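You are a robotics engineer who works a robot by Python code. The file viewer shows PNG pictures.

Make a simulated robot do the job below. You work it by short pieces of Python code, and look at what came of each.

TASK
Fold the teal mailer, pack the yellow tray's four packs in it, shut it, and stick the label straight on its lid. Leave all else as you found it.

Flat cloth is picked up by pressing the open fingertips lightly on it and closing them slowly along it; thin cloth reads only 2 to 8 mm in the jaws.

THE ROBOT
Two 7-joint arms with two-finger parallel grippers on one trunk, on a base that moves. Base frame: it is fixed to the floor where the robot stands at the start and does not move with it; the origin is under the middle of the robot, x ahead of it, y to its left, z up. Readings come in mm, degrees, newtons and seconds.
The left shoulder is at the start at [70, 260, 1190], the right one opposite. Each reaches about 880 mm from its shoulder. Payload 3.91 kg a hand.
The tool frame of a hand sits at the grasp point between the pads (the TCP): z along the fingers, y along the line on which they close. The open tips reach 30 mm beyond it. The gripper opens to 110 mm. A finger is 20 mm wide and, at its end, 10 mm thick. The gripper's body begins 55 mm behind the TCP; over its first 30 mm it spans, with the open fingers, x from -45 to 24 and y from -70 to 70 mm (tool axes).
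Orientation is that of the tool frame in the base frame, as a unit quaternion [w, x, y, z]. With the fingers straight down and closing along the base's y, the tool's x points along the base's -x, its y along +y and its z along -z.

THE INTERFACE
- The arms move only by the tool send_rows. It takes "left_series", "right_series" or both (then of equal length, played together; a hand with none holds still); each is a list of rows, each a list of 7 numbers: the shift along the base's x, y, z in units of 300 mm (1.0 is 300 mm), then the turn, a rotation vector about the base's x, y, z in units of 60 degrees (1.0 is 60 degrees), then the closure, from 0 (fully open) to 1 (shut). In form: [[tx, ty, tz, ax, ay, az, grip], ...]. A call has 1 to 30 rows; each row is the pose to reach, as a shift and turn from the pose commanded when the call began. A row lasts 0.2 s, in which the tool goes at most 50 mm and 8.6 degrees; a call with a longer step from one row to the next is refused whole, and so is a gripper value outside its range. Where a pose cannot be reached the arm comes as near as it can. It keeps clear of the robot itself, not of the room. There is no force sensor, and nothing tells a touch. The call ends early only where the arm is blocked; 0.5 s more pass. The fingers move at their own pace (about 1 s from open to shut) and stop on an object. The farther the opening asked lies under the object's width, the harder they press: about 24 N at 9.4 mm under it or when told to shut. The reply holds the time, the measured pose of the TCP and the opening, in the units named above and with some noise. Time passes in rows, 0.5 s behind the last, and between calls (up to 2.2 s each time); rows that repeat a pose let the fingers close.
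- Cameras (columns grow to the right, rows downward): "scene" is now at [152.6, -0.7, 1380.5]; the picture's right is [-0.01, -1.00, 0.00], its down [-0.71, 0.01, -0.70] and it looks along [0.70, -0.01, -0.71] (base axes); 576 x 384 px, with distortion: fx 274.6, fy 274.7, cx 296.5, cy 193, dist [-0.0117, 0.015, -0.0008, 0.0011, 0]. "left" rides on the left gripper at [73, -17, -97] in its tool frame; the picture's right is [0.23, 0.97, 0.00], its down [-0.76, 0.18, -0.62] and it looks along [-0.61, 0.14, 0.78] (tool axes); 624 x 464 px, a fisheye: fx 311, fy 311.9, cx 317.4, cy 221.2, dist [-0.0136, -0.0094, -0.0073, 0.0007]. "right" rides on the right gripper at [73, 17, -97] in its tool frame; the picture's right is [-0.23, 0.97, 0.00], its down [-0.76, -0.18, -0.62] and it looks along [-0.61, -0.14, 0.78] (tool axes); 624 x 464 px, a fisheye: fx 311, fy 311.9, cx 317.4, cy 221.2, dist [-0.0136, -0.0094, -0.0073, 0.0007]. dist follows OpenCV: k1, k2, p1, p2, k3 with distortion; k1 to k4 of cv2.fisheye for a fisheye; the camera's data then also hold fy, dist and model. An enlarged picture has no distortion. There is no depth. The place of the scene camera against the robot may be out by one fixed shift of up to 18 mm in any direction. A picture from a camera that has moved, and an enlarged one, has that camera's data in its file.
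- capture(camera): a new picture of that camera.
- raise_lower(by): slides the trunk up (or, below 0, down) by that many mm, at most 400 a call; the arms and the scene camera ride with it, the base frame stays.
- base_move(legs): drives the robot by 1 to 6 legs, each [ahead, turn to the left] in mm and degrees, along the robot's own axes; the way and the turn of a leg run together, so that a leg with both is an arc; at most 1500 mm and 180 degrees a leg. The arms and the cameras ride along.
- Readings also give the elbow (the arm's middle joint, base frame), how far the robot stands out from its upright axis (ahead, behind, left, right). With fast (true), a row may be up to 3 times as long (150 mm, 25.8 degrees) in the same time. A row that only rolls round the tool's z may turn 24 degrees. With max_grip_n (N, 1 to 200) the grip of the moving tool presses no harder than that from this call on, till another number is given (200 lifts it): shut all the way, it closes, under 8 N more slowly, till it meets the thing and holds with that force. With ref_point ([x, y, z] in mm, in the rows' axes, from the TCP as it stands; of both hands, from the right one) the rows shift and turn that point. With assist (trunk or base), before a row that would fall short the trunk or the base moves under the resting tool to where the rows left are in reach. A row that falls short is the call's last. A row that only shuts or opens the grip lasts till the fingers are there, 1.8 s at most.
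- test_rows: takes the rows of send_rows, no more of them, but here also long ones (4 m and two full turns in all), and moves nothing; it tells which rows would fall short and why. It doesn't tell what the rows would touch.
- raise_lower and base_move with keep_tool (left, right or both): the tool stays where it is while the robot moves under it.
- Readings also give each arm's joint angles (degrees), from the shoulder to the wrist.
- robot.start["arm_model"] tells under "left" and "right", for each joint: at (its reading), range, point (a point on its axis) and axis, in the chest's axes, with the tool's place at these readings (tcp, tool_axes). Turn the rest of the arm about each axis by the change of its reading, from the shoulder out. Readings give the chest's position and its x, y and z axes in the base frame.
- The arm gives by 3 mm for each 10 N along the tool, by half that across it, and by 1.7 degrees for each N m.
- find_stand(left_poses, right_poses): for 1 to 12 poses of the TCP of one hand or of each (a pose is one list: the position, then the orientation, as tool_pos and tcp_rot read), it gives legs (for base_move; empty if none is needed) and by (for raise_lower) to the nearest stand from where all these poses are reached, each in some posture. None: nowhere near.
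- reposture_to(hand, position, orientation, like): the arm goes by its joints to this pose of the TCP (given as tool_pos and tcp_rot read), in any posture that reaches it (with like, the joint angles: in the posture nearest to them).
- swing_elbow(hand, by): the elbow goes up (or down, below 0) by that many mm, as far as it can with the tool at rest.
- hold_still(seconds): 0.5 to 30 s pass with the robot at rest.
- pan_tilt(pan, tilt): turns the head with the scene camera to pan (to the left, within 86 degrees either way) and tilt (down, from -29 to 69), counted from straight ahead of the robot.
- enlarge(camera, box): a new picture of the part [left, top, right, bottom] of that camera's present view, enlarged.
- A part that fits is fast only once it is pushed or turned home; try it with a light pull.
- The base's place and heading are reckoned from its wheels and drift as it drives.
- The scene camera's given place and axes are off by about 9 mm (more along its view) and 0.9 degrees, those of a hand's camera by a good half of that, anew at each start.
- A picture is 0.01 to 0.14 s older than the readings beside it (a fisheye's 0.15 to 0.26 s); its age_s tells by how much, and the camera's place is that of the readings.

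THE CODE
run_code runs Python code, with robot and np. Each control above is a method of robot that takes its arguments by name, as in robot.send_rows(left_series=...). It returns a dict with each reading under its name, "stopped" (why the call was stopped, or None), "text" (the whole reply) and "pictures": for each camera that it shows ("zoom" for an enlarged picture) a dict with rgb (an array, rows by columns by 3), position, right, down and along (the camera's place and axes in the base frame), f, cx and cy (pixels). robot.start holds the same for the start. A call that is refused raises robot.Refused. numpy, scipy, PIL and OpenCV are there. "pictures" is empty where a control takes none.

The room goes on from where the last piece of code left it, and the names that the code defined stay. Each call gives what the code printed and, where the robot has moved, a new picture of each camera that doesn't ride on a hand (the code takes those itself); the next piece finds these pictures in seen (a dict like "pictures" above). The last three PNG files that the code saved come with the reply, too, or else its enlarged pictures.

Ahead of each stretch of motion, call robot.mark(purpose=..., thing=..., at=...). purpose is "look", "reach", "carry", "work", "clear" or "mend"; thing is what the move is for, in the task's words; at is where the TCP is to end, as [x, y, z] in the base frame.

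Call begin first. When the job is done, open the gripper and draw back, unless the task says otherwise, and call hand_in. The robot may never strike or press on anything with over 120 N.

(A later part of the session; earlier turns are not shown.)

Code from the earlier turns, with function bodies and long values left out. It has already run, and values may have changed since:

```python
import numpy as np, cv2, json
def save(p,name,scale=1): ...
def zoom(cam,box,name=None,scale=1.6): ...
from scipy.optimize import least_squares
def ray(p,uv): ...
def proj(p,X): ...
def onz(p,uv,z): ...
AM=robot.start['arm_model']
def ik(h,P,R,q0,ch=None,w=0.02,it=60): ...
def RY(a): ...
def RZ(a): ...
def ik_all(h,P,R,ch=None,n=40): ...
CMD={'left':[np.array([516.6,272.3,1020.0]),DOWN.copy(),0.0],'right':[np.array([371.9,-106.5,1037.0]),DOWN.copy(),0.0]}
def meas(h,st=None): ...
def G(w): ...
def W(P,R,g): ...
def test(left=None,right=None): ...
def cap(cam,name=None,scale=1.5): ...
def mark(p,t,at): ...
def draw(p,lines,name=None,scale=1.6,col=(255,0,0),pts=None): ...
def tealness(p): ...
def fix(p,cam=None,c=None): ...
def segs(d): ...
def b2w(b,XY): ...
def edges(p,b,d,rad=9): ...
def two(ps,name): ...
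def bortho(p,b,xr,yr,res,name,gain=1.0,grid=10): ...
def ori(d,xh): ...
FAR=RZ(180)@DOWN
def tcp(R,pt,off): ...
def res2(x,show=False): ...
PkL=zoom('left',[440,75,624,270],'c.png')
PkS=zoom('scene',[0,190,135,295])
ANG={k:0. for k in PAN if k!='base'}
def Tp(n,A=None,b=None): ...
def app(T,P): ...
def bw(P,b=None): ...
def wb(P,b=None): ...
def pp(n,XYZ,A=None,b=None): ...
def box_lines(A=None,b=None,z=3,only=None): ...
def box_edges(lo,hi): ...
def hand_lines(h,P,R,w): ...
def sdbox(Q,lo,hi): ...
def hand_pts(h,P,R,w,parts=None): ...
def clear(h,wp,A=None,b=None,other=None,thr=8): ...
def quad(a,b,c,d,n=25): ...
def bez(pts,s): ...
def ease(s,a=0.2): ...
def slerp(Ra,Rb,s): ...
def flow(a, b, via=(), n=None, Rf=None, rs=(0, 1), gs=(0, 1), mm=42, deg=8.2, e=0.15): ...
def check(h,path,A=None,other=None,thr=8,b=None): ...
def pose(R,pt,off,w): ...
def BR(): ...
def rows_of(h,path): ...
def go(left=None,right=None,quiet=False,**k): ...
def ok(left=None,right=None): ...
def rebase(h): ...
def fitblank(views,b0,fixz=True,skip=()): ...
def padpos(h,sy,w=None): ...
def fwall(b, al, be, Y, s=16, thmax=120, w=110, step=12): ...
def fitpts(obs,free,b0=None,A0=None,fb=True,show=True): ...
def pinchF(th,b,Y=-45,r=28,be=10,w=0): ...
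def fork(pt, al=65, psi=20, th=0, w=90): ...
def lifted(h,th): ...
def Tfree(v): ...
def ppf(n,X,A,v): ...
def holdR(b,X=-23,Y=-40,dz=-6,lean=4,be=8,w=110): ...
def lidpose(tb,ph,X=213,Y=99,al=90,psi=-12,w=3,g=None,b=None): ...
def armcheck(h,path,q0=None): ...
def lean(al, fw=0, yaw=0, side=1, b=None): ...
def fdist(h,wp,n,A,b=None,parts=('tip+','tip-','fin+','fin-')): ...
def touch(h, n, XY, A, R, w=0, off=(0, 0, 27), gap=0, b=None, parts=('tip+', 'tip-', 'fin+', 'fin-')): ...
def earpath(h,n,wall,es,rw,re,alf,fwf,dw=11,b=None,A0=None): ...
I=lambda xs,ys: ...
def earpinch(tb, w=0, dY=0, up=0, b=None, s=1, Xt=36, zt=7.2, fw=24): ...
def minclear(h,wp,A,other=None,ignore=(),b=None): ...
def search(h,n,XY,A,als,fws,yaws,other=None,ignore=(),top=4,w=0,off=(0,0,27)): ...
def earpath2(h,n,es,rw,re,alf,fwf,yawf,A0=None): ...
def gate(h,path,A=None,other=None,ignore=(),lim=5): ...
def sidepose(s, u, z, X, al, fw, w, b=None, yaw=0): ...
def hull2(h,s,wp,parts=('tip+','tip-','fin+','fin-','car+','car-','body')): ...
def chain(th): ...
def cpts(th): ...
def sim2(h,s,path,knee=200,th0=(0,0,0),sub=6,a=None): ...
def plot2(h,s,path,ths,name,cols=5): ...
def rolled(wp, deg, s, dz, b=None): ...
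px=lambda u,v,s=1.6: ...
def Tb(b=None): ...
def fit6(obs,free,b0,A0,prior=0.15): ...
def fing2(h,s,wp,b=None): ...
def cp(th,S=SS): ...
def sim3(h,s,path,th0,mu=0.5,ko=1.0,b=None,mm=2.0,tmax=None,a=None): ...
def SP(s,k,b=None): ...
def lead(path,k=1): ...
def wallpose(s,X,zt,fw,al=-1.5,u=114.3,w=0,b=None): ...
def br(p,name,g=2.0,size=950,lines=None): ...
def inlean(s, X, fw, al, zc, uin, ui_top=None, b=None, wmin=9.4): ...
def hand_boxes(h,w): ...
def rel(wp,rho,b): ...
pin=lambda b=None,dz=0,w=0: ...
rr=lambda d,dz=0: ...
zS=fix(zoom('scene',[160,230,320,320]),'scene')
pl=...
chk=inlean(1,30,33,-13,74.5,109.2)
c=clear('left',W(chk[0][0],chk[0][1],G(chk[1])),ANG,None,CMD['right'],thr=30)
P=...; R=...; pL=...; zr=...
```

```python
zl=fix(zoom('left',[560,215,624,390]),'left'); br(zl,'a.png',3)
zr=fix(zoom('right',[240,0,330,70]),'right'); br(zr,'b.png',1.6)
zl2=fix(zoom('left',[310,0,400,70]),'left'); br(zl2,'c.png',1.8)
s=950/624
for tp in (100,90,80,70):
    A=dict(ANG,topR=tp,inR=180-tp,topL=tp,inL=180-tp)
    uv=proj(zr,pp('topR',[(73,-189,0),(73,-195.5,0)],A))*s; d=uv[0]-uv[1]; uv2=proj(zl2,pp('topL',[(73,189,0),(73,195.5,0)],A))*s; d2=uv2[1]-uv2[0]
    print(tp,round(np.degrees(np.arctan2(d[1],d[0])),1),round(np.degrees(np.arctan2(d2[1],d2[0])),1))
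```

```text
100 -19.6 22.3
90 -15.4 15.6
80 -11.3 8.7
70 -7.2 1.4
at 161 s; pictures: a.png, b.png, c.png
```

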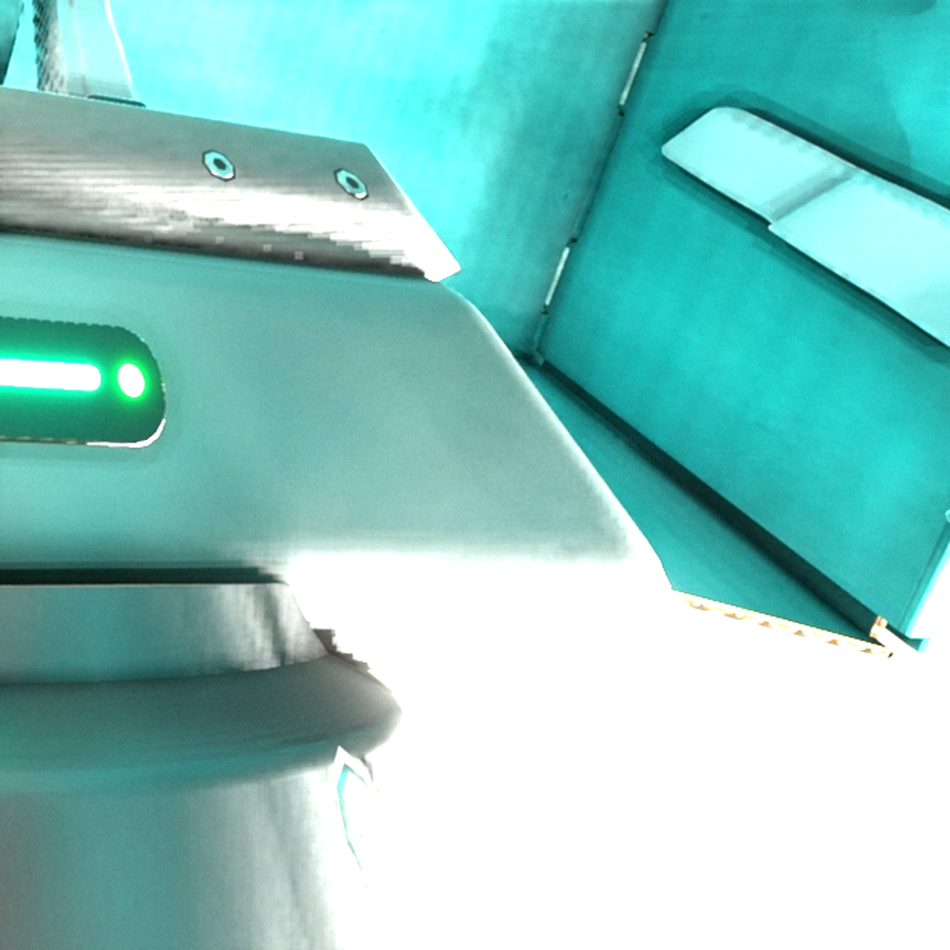

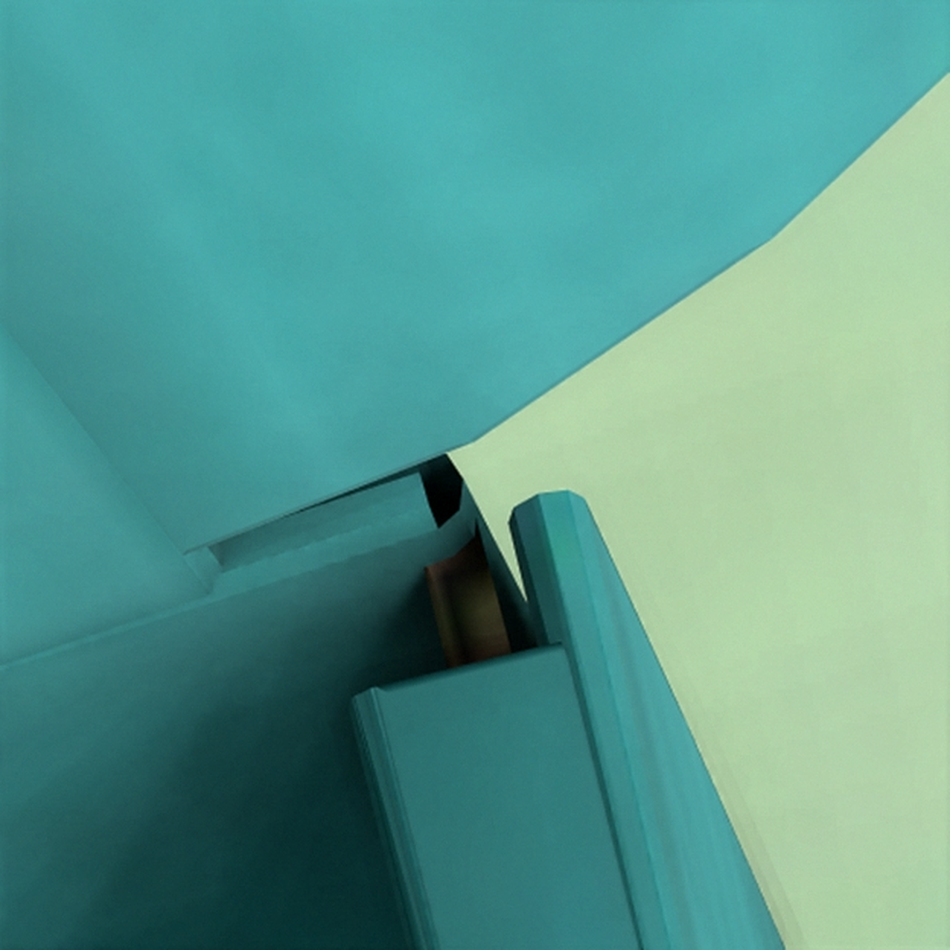

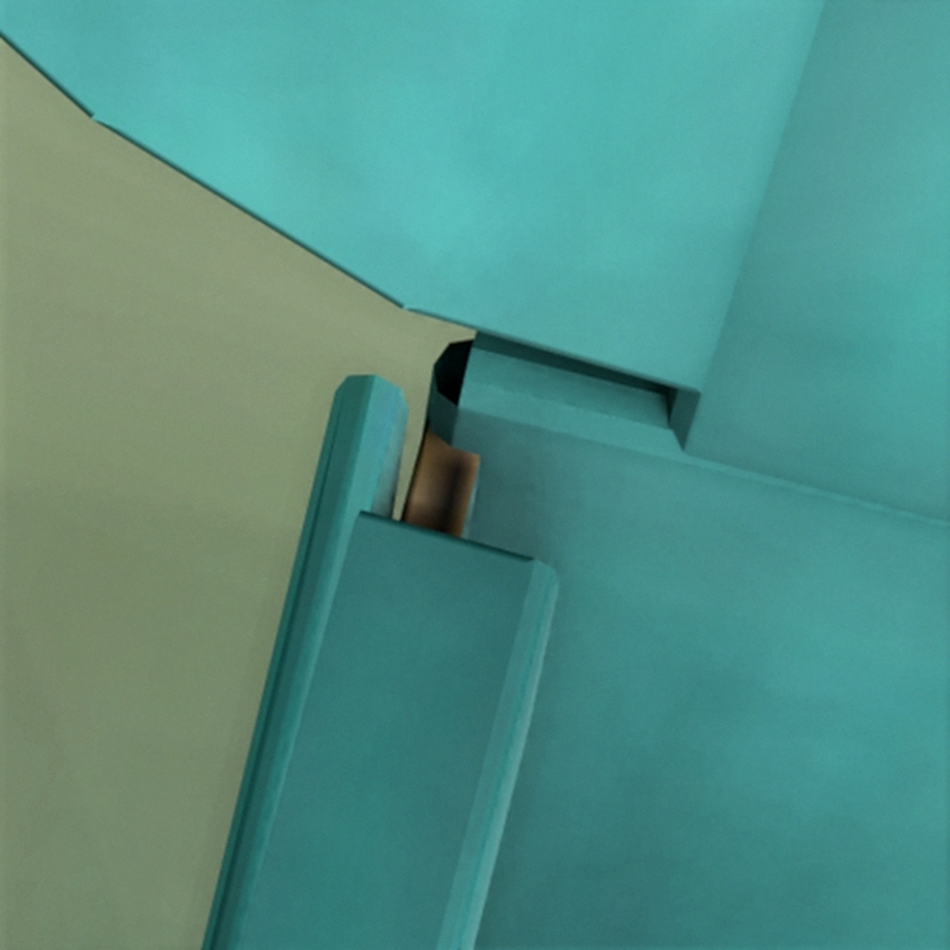

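```python
a=inlean(1,28,33,-12,78,107.5)[0]
pl=[a,wallpose(1,24,27,29,al=-6,u=114.5,w=25),wallpose(1,16,40,25,al=0,u=112,w=26)]
mark('work','check that the left wall of the teal mailer holds',pl[-1][0])
r=go(pl,max_grip_n=200)
zr=fix(zoom('right',[50,190,110,330]),'right'); br(zr,'a.png',1.8)
pL=fix(cap('left'),'left'); save(pL,'c.png',1.6)
u=proj(pL,bw((0,-109,3)))[0] if np.ndim(proj(pL,bw((0,-109,3))))>1 else proj(pL,bw((0,-109,3))); print(u)
zl=fix(zoom('left',[int(u[0])-10,int(u[1])-75,min(624,int(u[0])+10),int(u[1])+75]),'left'); br(zl,'b.png',2.5)
```

```text
left P [616.2 203.9 887. ] err [ 2.1  0.6 -0.2] rot err [ 0.  -0.1  0.3] w 25.7 q [105, 24, -126, 130, -64, -32, 12]
right P [622.  -25.6 871.6] err [-1.7  1.2  2.7] rot err [ 0.1 -0.2 -0.1] w 9.1 q [101, -3, -119, 112, -68, -23, 24]
chest [143.4, 1.8, 1187.0] t 162.0
[547.1 252.4]
at 162 s; pictures: scene, a.png, c.png, b.png
```

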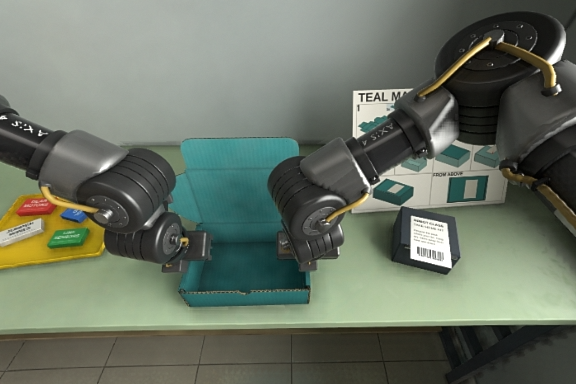

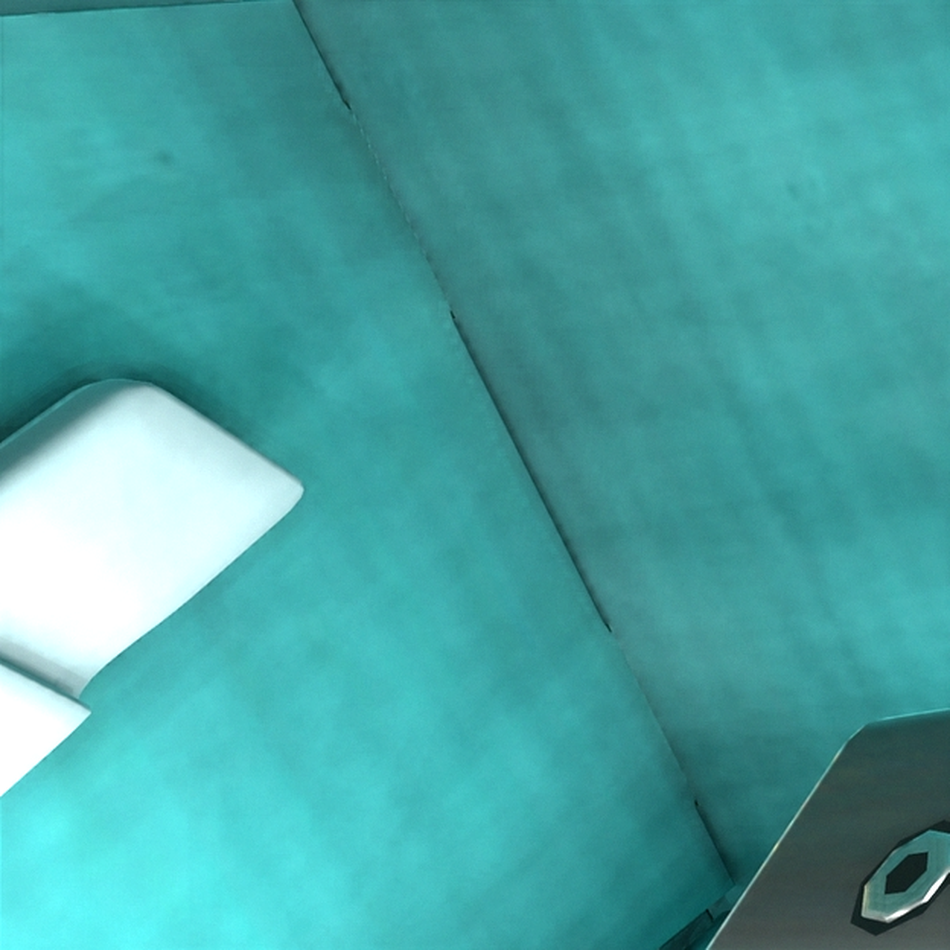

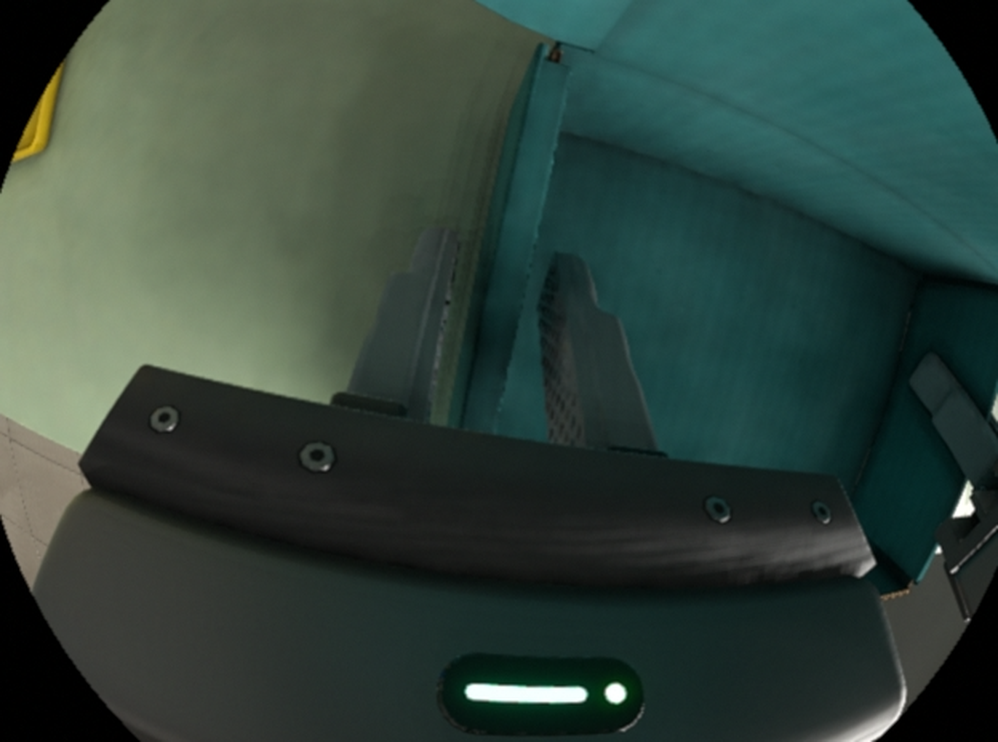

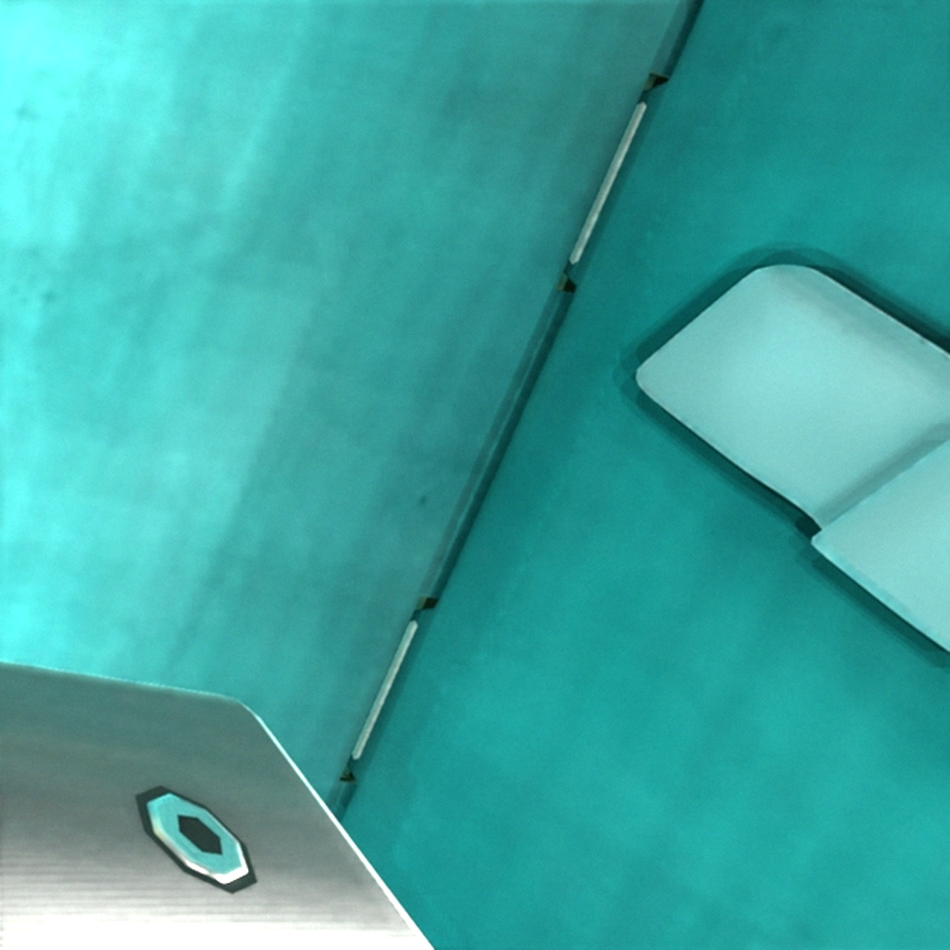

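```python
P,R=meas('right'); t=wb(P+R@np.array([0,0,30.])); print(t, wb(CMD['right'][0]+CMD['right'][1]@np.array([0,0,30.])))
u0=-t[1]+1.0; X0=t[0]+4
pr=[wallpose(-1,X0,19,28,al=-1,u=u0),wallpose(-1,X0+2,12,31,al=-1.2,u=u0),wallpose(-1,X0+3,6,32,al=-1.5,u=u0),inlean(-1,X0+4,33,-5,61,u0-5)[0],inlean(-1,X0+5,34.3,-10,61,u0-5)[0],inlean(-1,X0+6,35.5,-15,59,u0-5.3)[0]]
chk=inlean(-1,X0+5,33,-15,74.5,u0-5); c=clear('right',W(chk[0][0],chk[0][1],G(chk[1])),ANG,None,CMD['left'],thr=30); print(chk[1:],{k:v for k,v in c.items() if 'o.' in k or 'lid' in k or 'wing' in k})
if ok(None,pr):
    mark('work','press the top of the right inner wall of the teal mailer home',pr[-1][0])
    r=go(right=pr,max_grip_n=7)
    P,R=meas('right'); print(wb(P+R@np.array([0,-r['right_width']/2,30.])),wb(P+R@np.array([-45,0,-63.])))
    zl=fix(zoom('left',[int(u[0])-10,int(u[1])-75,min(624,int(u[0])+10),int(u[1])+75]),'left'); br(zl,'a.png',2.5)
    zr=fix(zoom('right',[240,0,330,70]),'right'); br(zr,'b.png',1.6)
```

```text
[  23.1 -116.8   24.2] [  24.7 -117.9   21.5]
(np.float64(28.960291047471955), np.float64(10.306868832863529), np.float64(-58.28555861174233), np.float64(11.992043642973568)) {'cam/lid': 27.6, 'cam/wingR': 29.1}
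every row is in reach
left P [615.9 202.9 887.5] err [ 1.8 -0.4  0.3] rot err [ 0.1 -0.2  0.3] w 25.7 q [104, 24, -126, 130, -63, -33, 12]
right P [622.  -25.4 864.6] err [-3.3  2.  11.5] rot err [2.4 3.7 2. ] w 18.5 q [101, -17, -126, 106, -77, -20, 37]
chest [142.5, 0.1, 1190.7] t 164.2
[  27.3 -113.8   18. ] [ -60.  -104.    73.2]
at 164 s; pictures: scene, a.png, b.png
```

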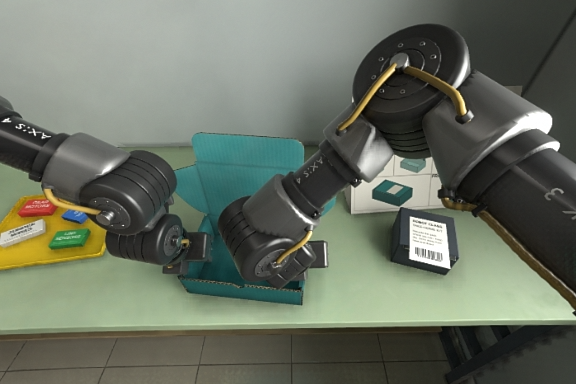

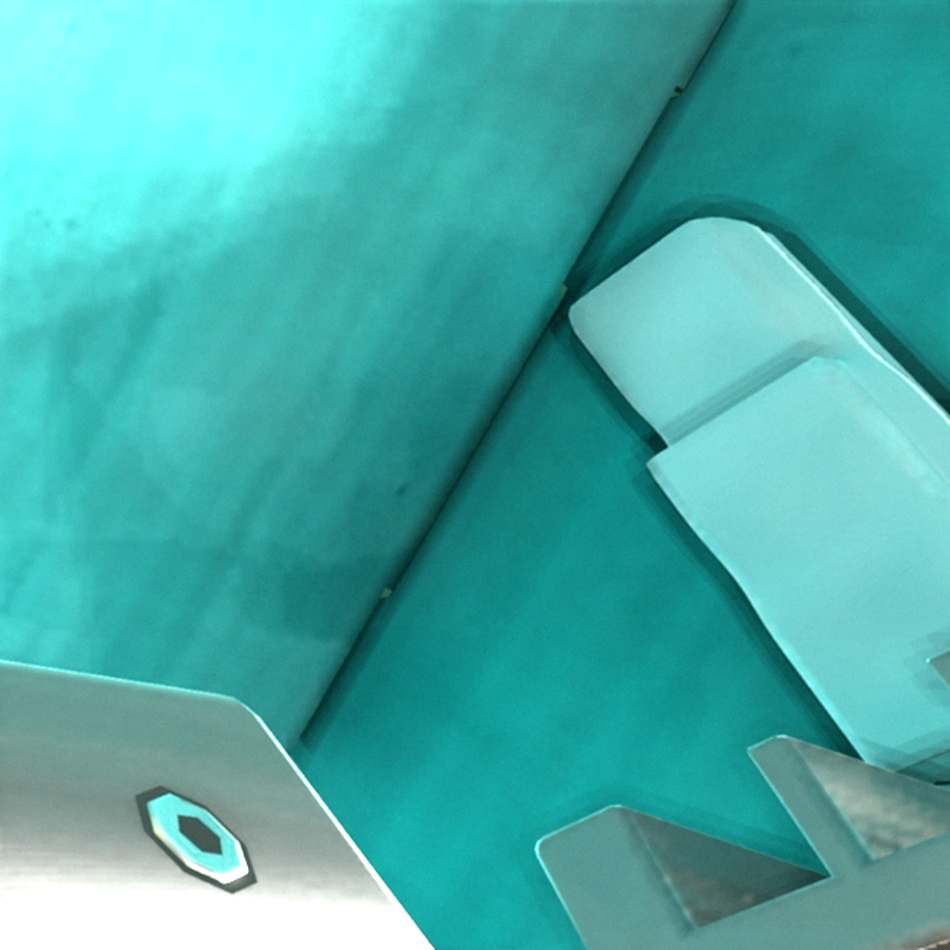

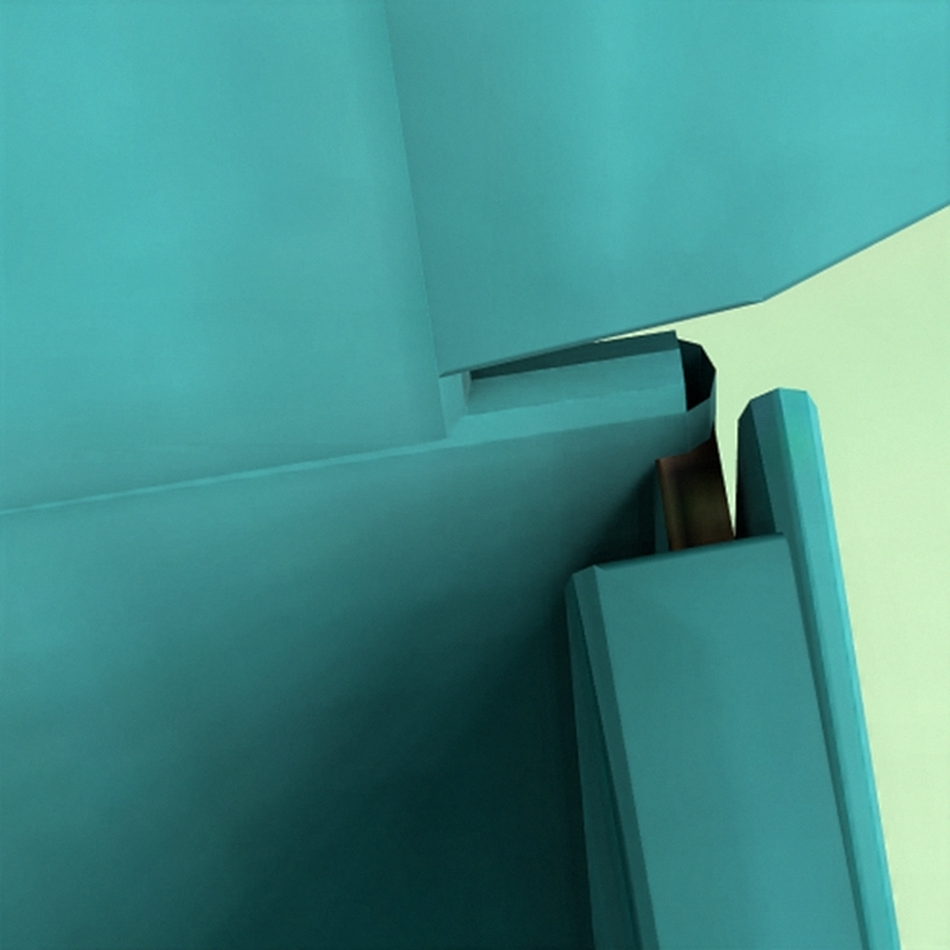

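```python
ANG.update(outL=90,topL=90,inL=90,outR=90,topR=90,inR=90,feL=90,beL=90,feR=90,beR=90,front=86,back=87)
zS=fix(zoom('scene',[150,120,340,320]),'scene'); draw(zS,box_lines(),'a.png')
pL=fix(cap('left'),'left'); draw(pL,box_lines(only=('topL','outL','base','back','topR')),'b.png')
pR=fix(cap('right'),'right'); draw(pR,box_lines(only=('topL','outL','base','back','topR')),'c.png')
```

```text
at 164 s; pictures: a.png, b.png, c.png
```

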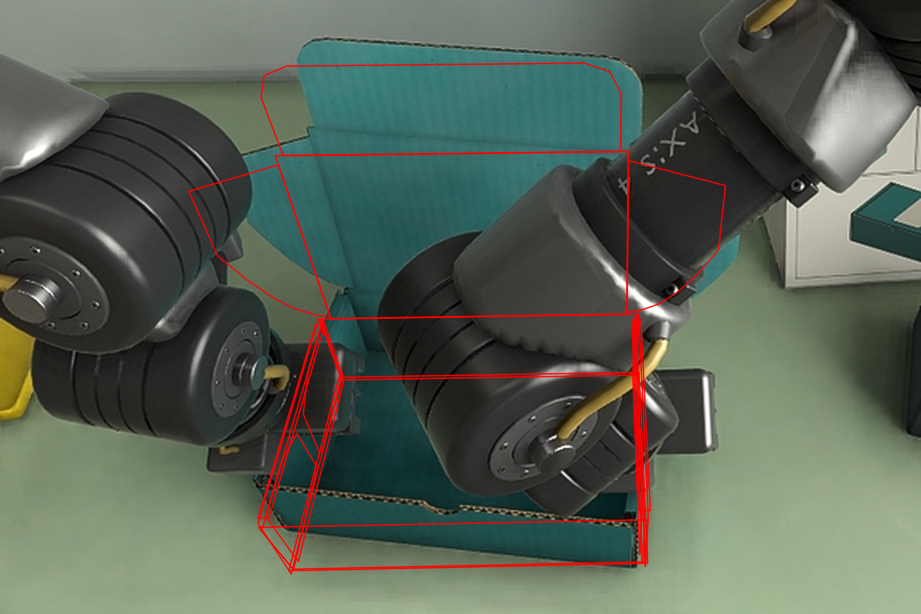

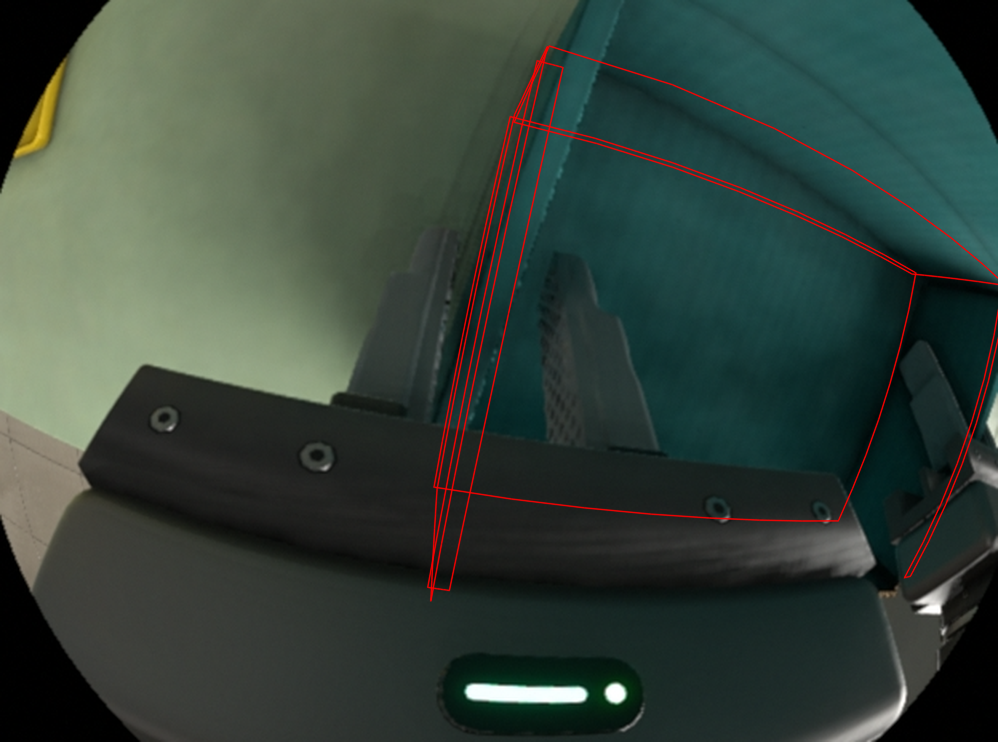

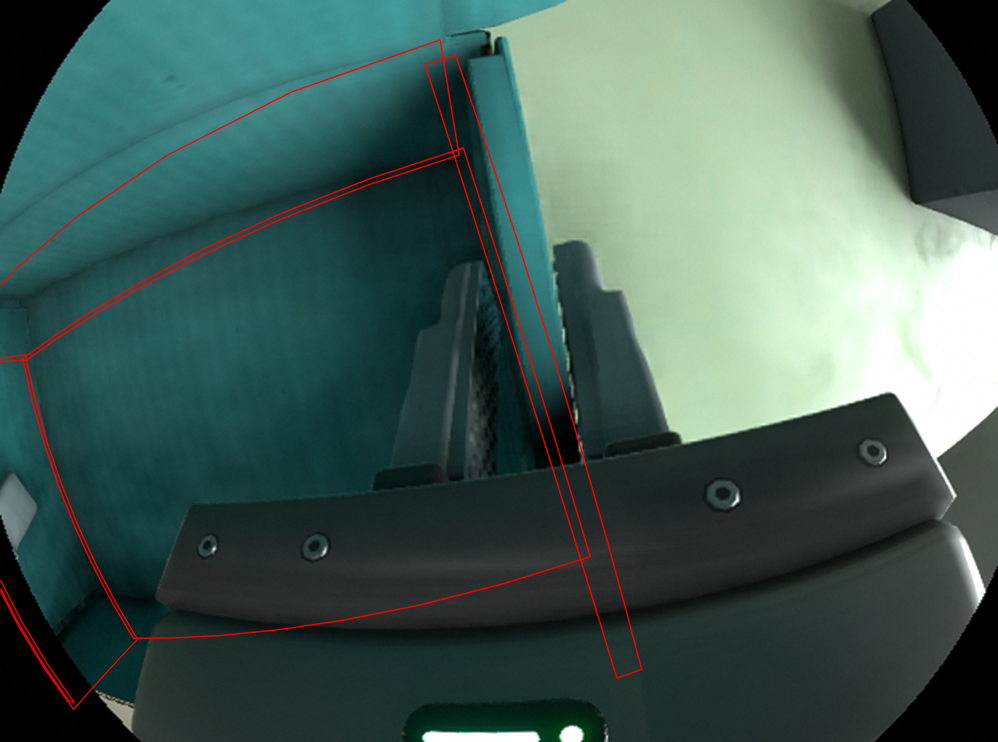

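```python
print(PkS.keys()); print(PkS['position'],PkL['position'],PkS['rgb'].shape,PkL['rgb'].shape)
save(PkS,'a.png',1.6); save(PkL,'b.png',1.6)
zT=fix(zoom('scene',[0,180,130,275]),'scene'); save(zT,'c.png',1.6)
```

```text
dict_keys(['position', 'right', 'down', 'along', 'f', 'cx', 'cy', 'age_s', 'rgb'])
[ 348.6   -0.3 1378. ] [ 641.3  255.3 1115.3] (384, 576, 3) (624, 624, 3)
at 164 s; pictures: a.png, b.png, c.png
```

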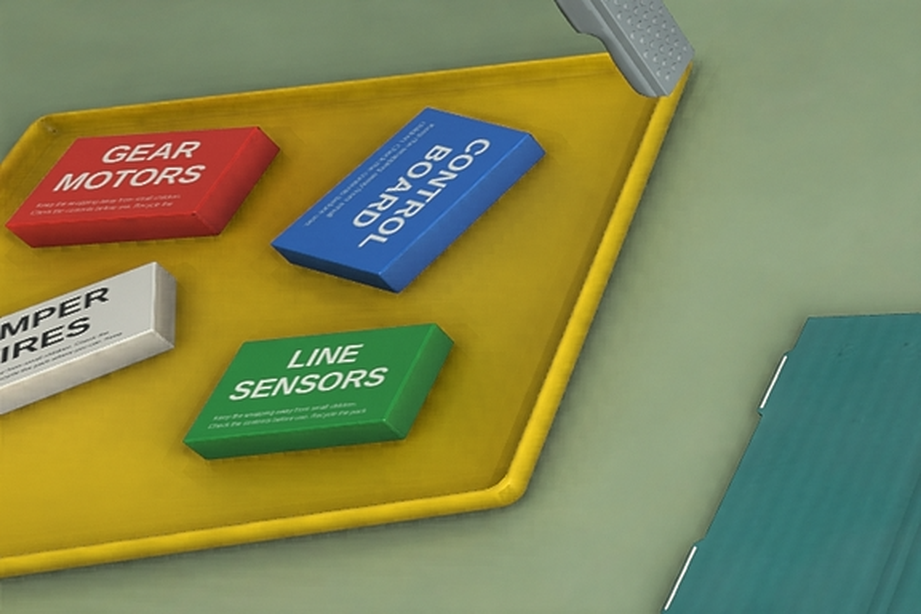

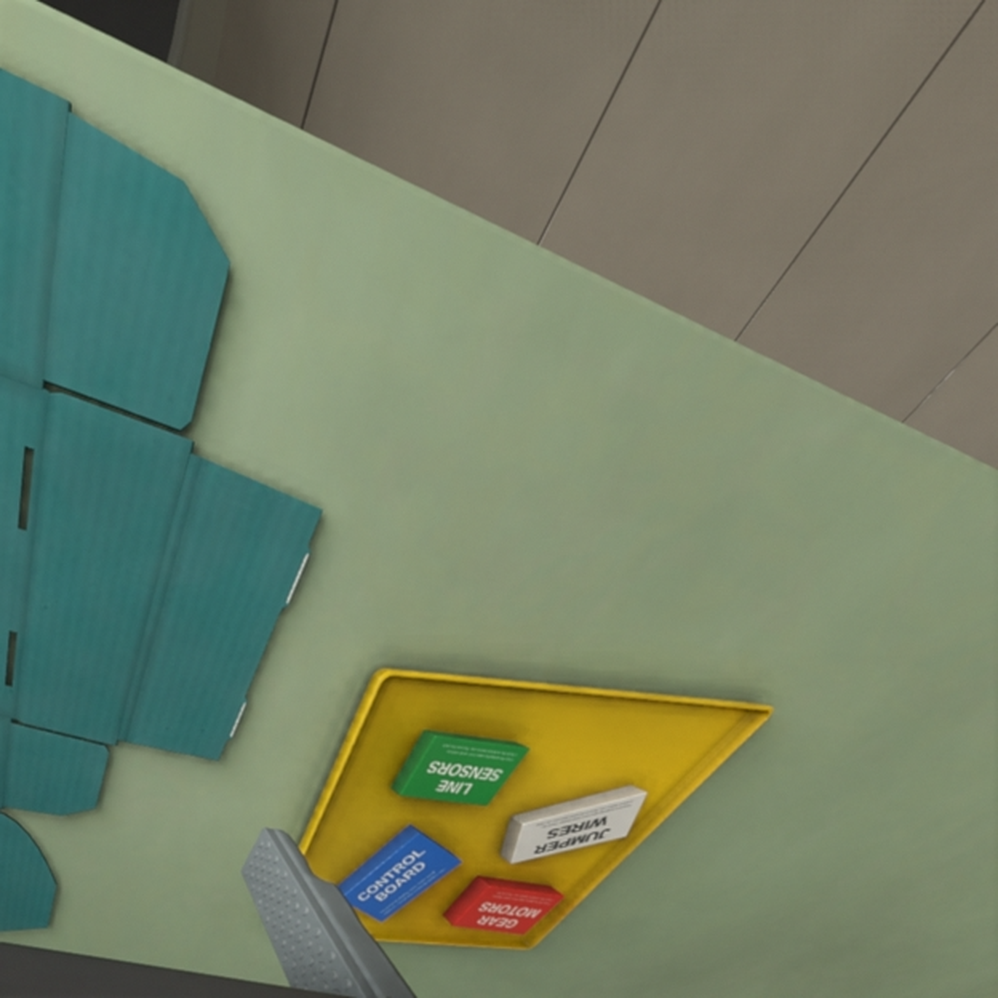

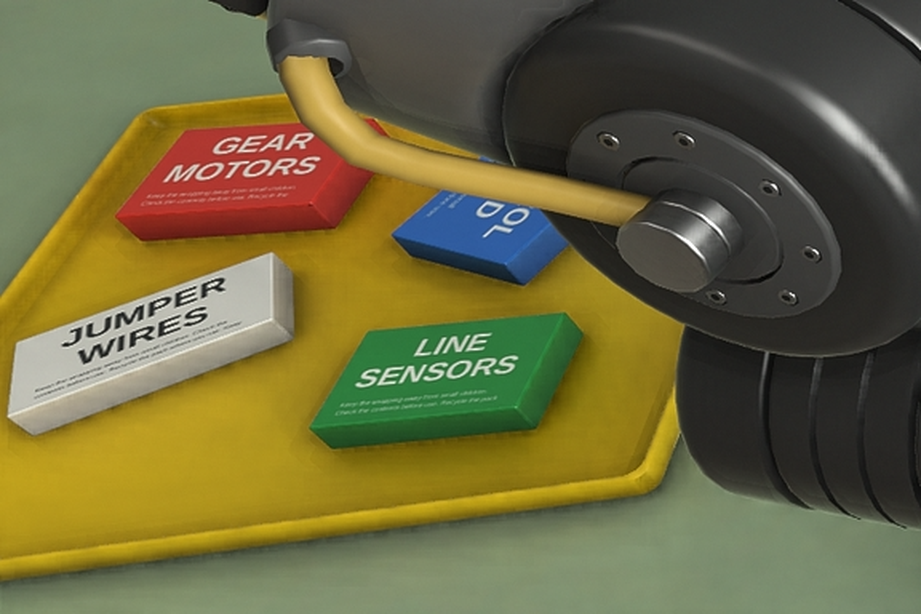

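```python
qS=fix(PkS,'scene'); qL=fix(PkL,'left')
# corner codes: (sx,sy,top) ; sx=+1 far, sy=+1 left in each pack's own frame
PO={'green':[(qS,(1,1,1),(244,341)),(qS,(1,-1,1),(438,324)),(qS,(-1,-1,1),(386,419)),(qS,(-1,1,1),(184,440)),(qS,(-1,1,0),(206,459)),(qS,(-1,-1,0),(404,437)),(qS,(1,-1,0),(455,343)),
 (zT,(1,1,1),(369,328)),(zT,(1,-1,1),(566,313)),(zT,(-1,-1,1),(516,408)),(zT,(-1,1,1),(311,428)),(zT,(-1,1,0),(332,448)),(zT,(-1,-1,0),(534,428)),(zT,(1,-1,0),(584,334)),(qL,(-1,1,1),(529,747)),(qL,(1,1,1),(489,804))],
'blue':[(qS,(1,1,1),(428,108)),(qS,(1,-1,1),(529,133)),(qS,(-1,-1,1),(381,274)),(qS,(-1,1,1),(272,245)),(qS,(1,-1,0),(546,152)),(qS,(-1,-1,0),(399,292)),(qS,(-1,1,0),(291,262)),(zT,(-1,1,1),(393,233)),(zT,(-1,-1,1),(505,263)),(zT,(-1,1,0),(412,252)),(zT,(-1,-1,0),(524,284)),(qL,(-1,1,1),(461,862)),(qL,(1,1,1),(380,921))],
'red':[(qS,(1,1,1),(78,137)),(qS,(1,-1,1),(259,127)),(qS,(-1,-1,1),(195,214)),(qS,(-1,1,1),(7,225)),(qS,(1,-1,0),(280,149)),(qS,(-1,-1,0),(218,235)),(qS,(-1,1,0),(33,247)),(zT,(1,1,1),(186,130)),(zT,(-1,-1,1),(311,206)),(zT,(-1,1,1),(117,215)),(zT,(-1,1,0),(143,240)),(zT,(-1,-1,0),(334,229)),(qL,(-1,1,1),(563,893)),(qL,(1,1,1),(525,934))],
'white':[(qS,(1,-1,1),(156,262)),(qS,(-1,-1,1),(154,331)),(qS,(1,-1,0),(176,282)),(qS,(-1,-1,0),(175,349)),(zT,(1,-1,1),(273,252)),(zT,(-1,-1,1),(274,321)),(zT,(-1,1,1),(8,414)),(zT,(1,1,1),(16,343)),(zT,(1,-1,0),(293,274)),(zT,(-1,-1,0),(294,341)),(zT,(-1,1,0),(32,436)),(qL,(-1,1,1),(647,791)),(qL,(1,1,1),(628,838))]}
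def pcorner(v,c): return np.r_[v[:2],v[6]]+RZ(v[2])@np.array([c[0]*v[3]/2,c[1]*v[4]/2,c[2]*v[5]])
def plines(v):
    o=[np.array([pcorner(v,(a,b,t)) for a,b in((1,1),(1,-1),(-1,-1),(-1,1),(1,1))]) for t in(0,1)]
    return o+[np.array([pcorner(v,(a,b,0)),pcorner(v,(a,b,1))]) for a,b in((1,1),(1,-1),(-1,-1),(-1,1))]
PK={}
for nm,v0 in(('green',[700,530,5,50,80,22]),('blue',[790,520,-15,90,50,18]),('red',[810,680,5,50,80,25]),('white',[730,660,25,40,100,22])):
    f=lambda v:np.concatenate([np.cross(pcorner(v,c)-q['position'],ray(q,px(*uv))[0]) for q,c,uv in PO[nm]])
    s_=least_squares(f,v0+[823],loss='soft_l1'); s2=least_squares(lambda v:f(np.r_[v,823]),v0,loss='soft_l1'); PK[nm]=np.r_[s2.x,823]
    print(nm,s_.x.round(1),s2.x.round(1),np.linalg.norm(s2.fun.reshape(-1,3),axis=1).round(1))
Ls=sum([plines(v) for v in PK.values()],[])
draw(zT,Ls,'a.png'); draw(qL,Ls,'b.png')
print(onz(zT,[px(655,490),px(0,570),px(140,108)],834).round(),onz(qS,[px(690,58),px(520,498),px(42,118)],834).round(), onz(qL,[px(773,709),px(380,671),px(535,948)],834).round())
```

```text
green [696.  526.4   5.8  42.7  68.9  12.6 827.3] [698.5 530.4   6.3  43.   69.4  13. ] [0.5 0.8 0.1 0.2 0.8 0.7 0.8 2.  0.7 0.4 0.8 0.8 0.8 0.7 1.6 1.6]
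blue [791.3 546.6 -17.2  76.3  54.4  12.1 825.5] [793.2 549.2 -17.   76.6  54.6  12.3] [0.5 0.6 0.6 1.3 0.3 0.7 1.  1.2 1.1 1.6 0.8 0.6 2.2]
red [795.8 658.2   3.8  46.6  72.3  14.4 827.7] [799.4 663.8   4.1  46.9  72.9  14.8] [0.9 0.1 0.7 0.2 0.2 0.6 0.5 1.2 0.4 1.6 1.3 0.6 3.3 1. ]
white [716.5 647.7  31.5  39.1  78.6  12.6 825.7] [718.1 650.7  31.8  39.3  79.1  12.9] [0.7 0.7 1.4 0.5 0.8 0.9 1.3 0.1 0.3 0.6 0.9 1.5 1.5]
[[647. 429. 834.]
 [620. 633. 834.]
 [839. 736. 834.]] [[868. 464. 834.]
 [649. 429. 834.]
 [836. 732. 834.]] [[615. 698. 834.]
 [654. 433. 834.]
 [835. 733. 834.]]
at 164 s; pictures: a.png, b.png
```

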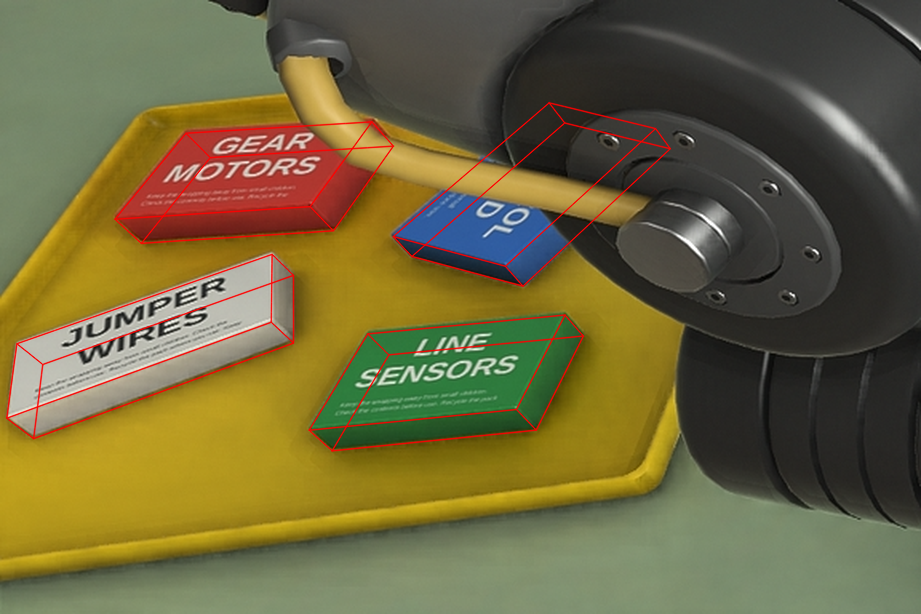

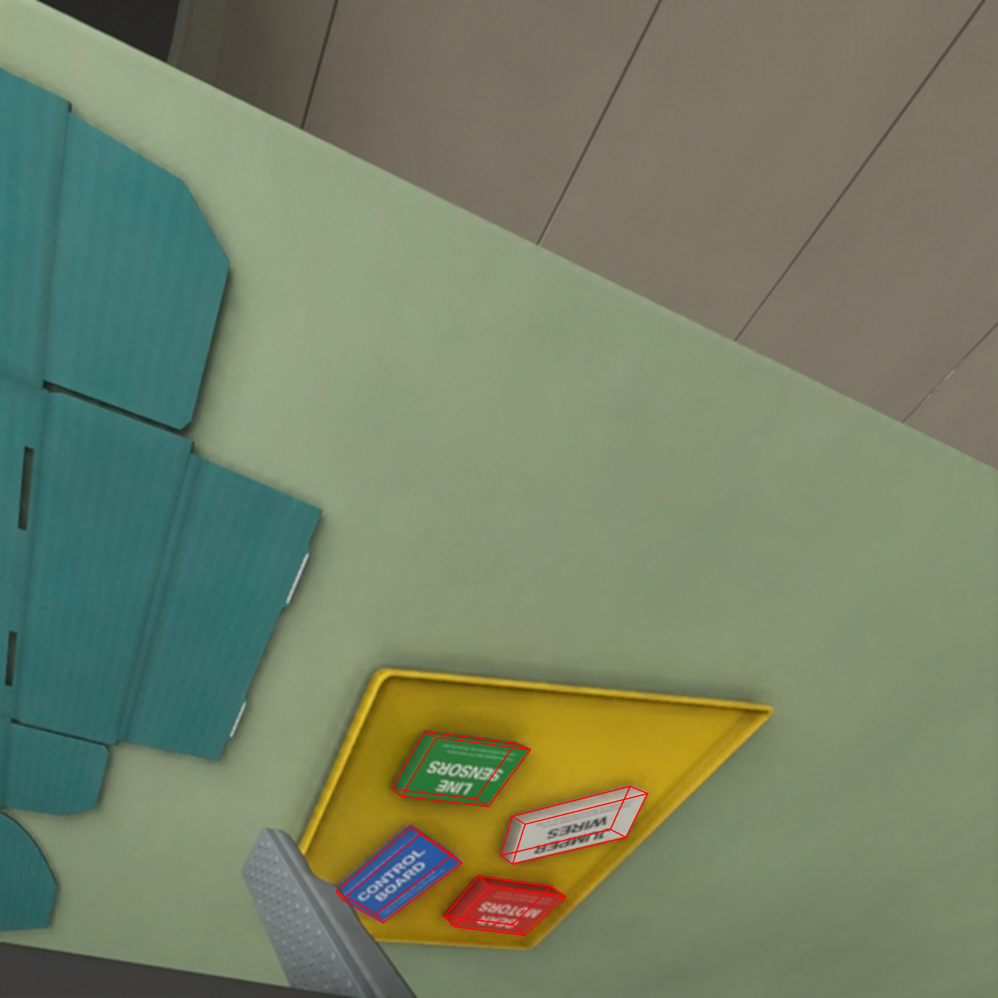

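```python
def ppose(x,y,yaw,fw,w,zlow=826.0,up=0):
    # fingertips' lowest corner at zlow, pads centred over (x,y)
    R=RZ(yaw)@RY(-fw)@FAR; zt=zlow+10*np.sin(np.radians(fw)); d=RZ(yaw)@np.array([1.,0,0])
    return pose(R,np.array([x,y,zt+up])+d*(2+4*np.sin(np.radians(fw))),(0,0,30),w)
print(AM['left']['range'])
for nm,fw in(('green',12),('white',12),('blue',20),('red',20),('red',26)):
    v=PK[nm]; wp=ppose(v[0],v[1],v[2],fw,95); print(nm,fw); s_=ik_all('left',wp[0],wp[1],n=12); print([(round(m),q.round()) for m,q,e in s_[:1]])
    up=ppose(v[0],v[1],v[2],fw,95,up=90)
    test([up,wp])
```

```text
[[-66.0, 170.0], [-23.0, 147.0], [-147.0, 147.0], [2.0, 144.0], [-84.0, 84.0], [-115.0, 115.0], [-172.0, 172.0]]
green 12
[(26, array([  98.,   60., -121.,   84.,  -56.,    1.,  -59.]))]
every row is in reach
white 12
[(14, array([ 81.,  57., -89.,  48., -70.,  -4., -67.]))]
every row is in reach
blue 20
[(33, array([  88.,   51., -110.,   55.,  -51.,   15.,  -97.]))]
every row is in reach
red 20
[(12, array([  82.,   39., -125.,   14.,  -46.,   38.,  -87.]))]
every row is in reach
red 26
[(36, array([ 55.,  23.,  41.,  44.,  26., -79., 112.]))]
every row is in reach
at 164 s; pictures: scene
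```

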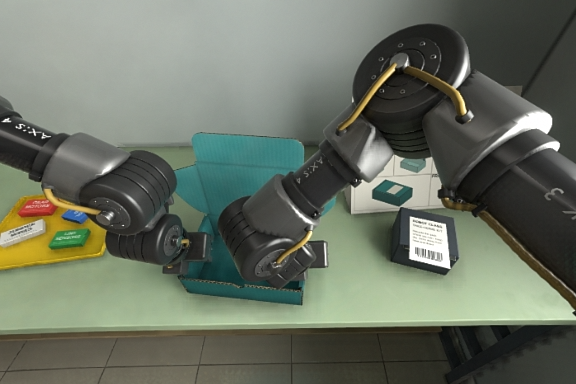

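```python
def wingpinch(s,A,tau,st=88,dt=33,w=0,up=0,b=None):
    n='wingL' if s>0 else 'wingR'; T=Tp(n,A,b); es=T[:3,0]; ed=s*T[:3,1]; c,sn=np.cos(np.radians(tau)),np.sin(np.radians(tau))
    R=ori(-(c*es+sn*ed),sn*es-c*ed)
    return pose(R,app(T,(146.5+st,s*(107+dt),1.5))-R[:,2]*up,(0,0,30),w)
def tuckpinch(s,A,inc,rt=24,Yt=62,w=0,up=0,b=None,flip=1):
    T=Tp('tuck',A,b); es=T[:3,0]; eo=s*T[:3,1]; c,sn=np.cos(np.radians(inc)),np.sin(np.radians(inc))
    R=ori(-(c*eo+sn*es),flip*(c*es-sn*eo))
    return pose(R,app(T,(294+rt,s*Yt,1.5))-R[:,2]*up,(0,0,30),w)
def track(h,path,q0):
    q=np.array(q0,float); rg=np.array(AM[h]['range'],float); out=[]
    for wp in path:
        q,ep,er=ik(h,wp[0],wp[1],q); out.append((round(np.minimum(q-rg[:,0],rg[:,1]-q).min()),round(ep+er,1)))
    return out,q
for bx in (611,645):
    b=np.array([bx,90,0,823.]); print('box x',bx)
    for h,s in(('left',1),('right',-1)):
        for lid,wg in((0,0),(0,50),(0,100),(25,100),(46,100)):
            A=dict(ANG,back=86,lid=lid,wingL=wg,wingR=wg,tuck=68); wp=wingpinch(s,A,46,b=b); so=ik_all(h,wp[0],wp[1],n=14)
            print(h,lid,wg,wp[0].round(),[(round(m),q.round().astype(int).tolist()) for m,q,e in so[:1]])
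    for t in(0,65,130):
        A=dict(ANG,back=86,lid=0,tuck=t); wp=tuckpinch(1,A,32,b=b); so=ik_all('left',wp[0],wp[1],n=14); print('tuck',t,wp[0].round(),[(round(m),q.round().astype(int).tolist()) for m,q,e in so[:2]])
```

```text
box x 611
left 0 0 [ 699.  252. 1001.] [(39, [101, 51, -108, 92, -45, 41, -123])]
left 0 50 [ 657.  232. 1004.] [(15, [76, 58, -67, 129, -63, -17, -66])]
left 0 100 [ 645.  188. 1005.] [(5, [130, 2, -142, 136, -57, -31, 42])]
left 25 100 [602. 188. 975.] []
left 46 100 [579. 188. 937.] [(5, [-24, -18, -14, 137, 15, -23, 159])]
right 0 0 [ 699.  -72. 1001.] [(21, [109, 29, -126, 97, -15, 29, -94])]
right 0 50 [ 657.  -52. 1004.] [(19, [109, 25, -113, 125, -42, -29, -37])]
right 0 100 [ 645.   -8. 1005.] [(5, [119, -14, -116, 113, -79, -16, 46])]
right 25 100 [602.  -8. 975.] []
right 46 100 [579.  -8. 937.] [(4, [-12, -19, -54, 117, 56, -4, 147])]
tuck 0 [ 705.  177. 1079.] [(46, [101, 49, -101, 96, -34, 42, -107]), (46, [101, 49, -101, 96, -34, 42, -107])]
tuck 65 [ 667.  177. 1059.] [(10, [106, 60, -130, 124, 11, 0, -162]), (8, [89, 64, -104, 124, -3, 0, -164])]
tuck 130 [ 669.  177. 1016.] [(35, [14, 34, -13, 109, -30, 23, 105]), (35, [48, 56, -83, 109, 29, 24, 122])]
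box x 645
left 0 0 [ 733.  252. 1001.] [(29, [105, 45, -118, 83, -37, 47, -121])]
left 0 50 [ 691.  232. 1004.] [(23, [78, 56, -70, 121, -61, -15, -71])]
left 0 100 [ 679.  188. 1005.] [(3, [114, 17, -118, 128, -81, -31, 32])]
left 25 100 [636. 188. 975.] [(5, [69, 38, -98, 139, -6, -108, -71])]
left 46 100 [613. 188. 937.] [(11, [-8, 3, -36, 133, 50, -25, 159])]
right 0 0 [ 733.  -72. 1001.] [(41, [98, 29, -106, 87, -36, 31, -106])]
right 0 50 [ 691.  -52. 1004.] [(26, [99, 28, -99, 118, -51, -26, -45])]
right 0 100 [ 679.   -8. 1005.] []
right 25 100 [636.  -8. 975.] []
right 46 100 [613.  -8. 937.] [(0, [-11, -23, -45, 113, 48, -5, 147])]
tuck 0 [ 739.  177. 1079.] [(38, [104, 44, -109, 87, -28, 48, -106]), (17, [85, 41, -69, 81, -67, 38, -126])]
tuck 65 [ 701.  177. 1059.] [(12, [105, 57, -128, 117, 11, 3, -160]), (1, [48, 53, -40, 116, -39, 1, -171])]
tuck 130 [ 703.  177. 1016.] [(41, [21, 36, -21, 103, -25, 26, 106]), (41, [22, 38, -25, 103, -21, 27, 108])]
at 164 s; pictures: none, as the robot has not moved
```

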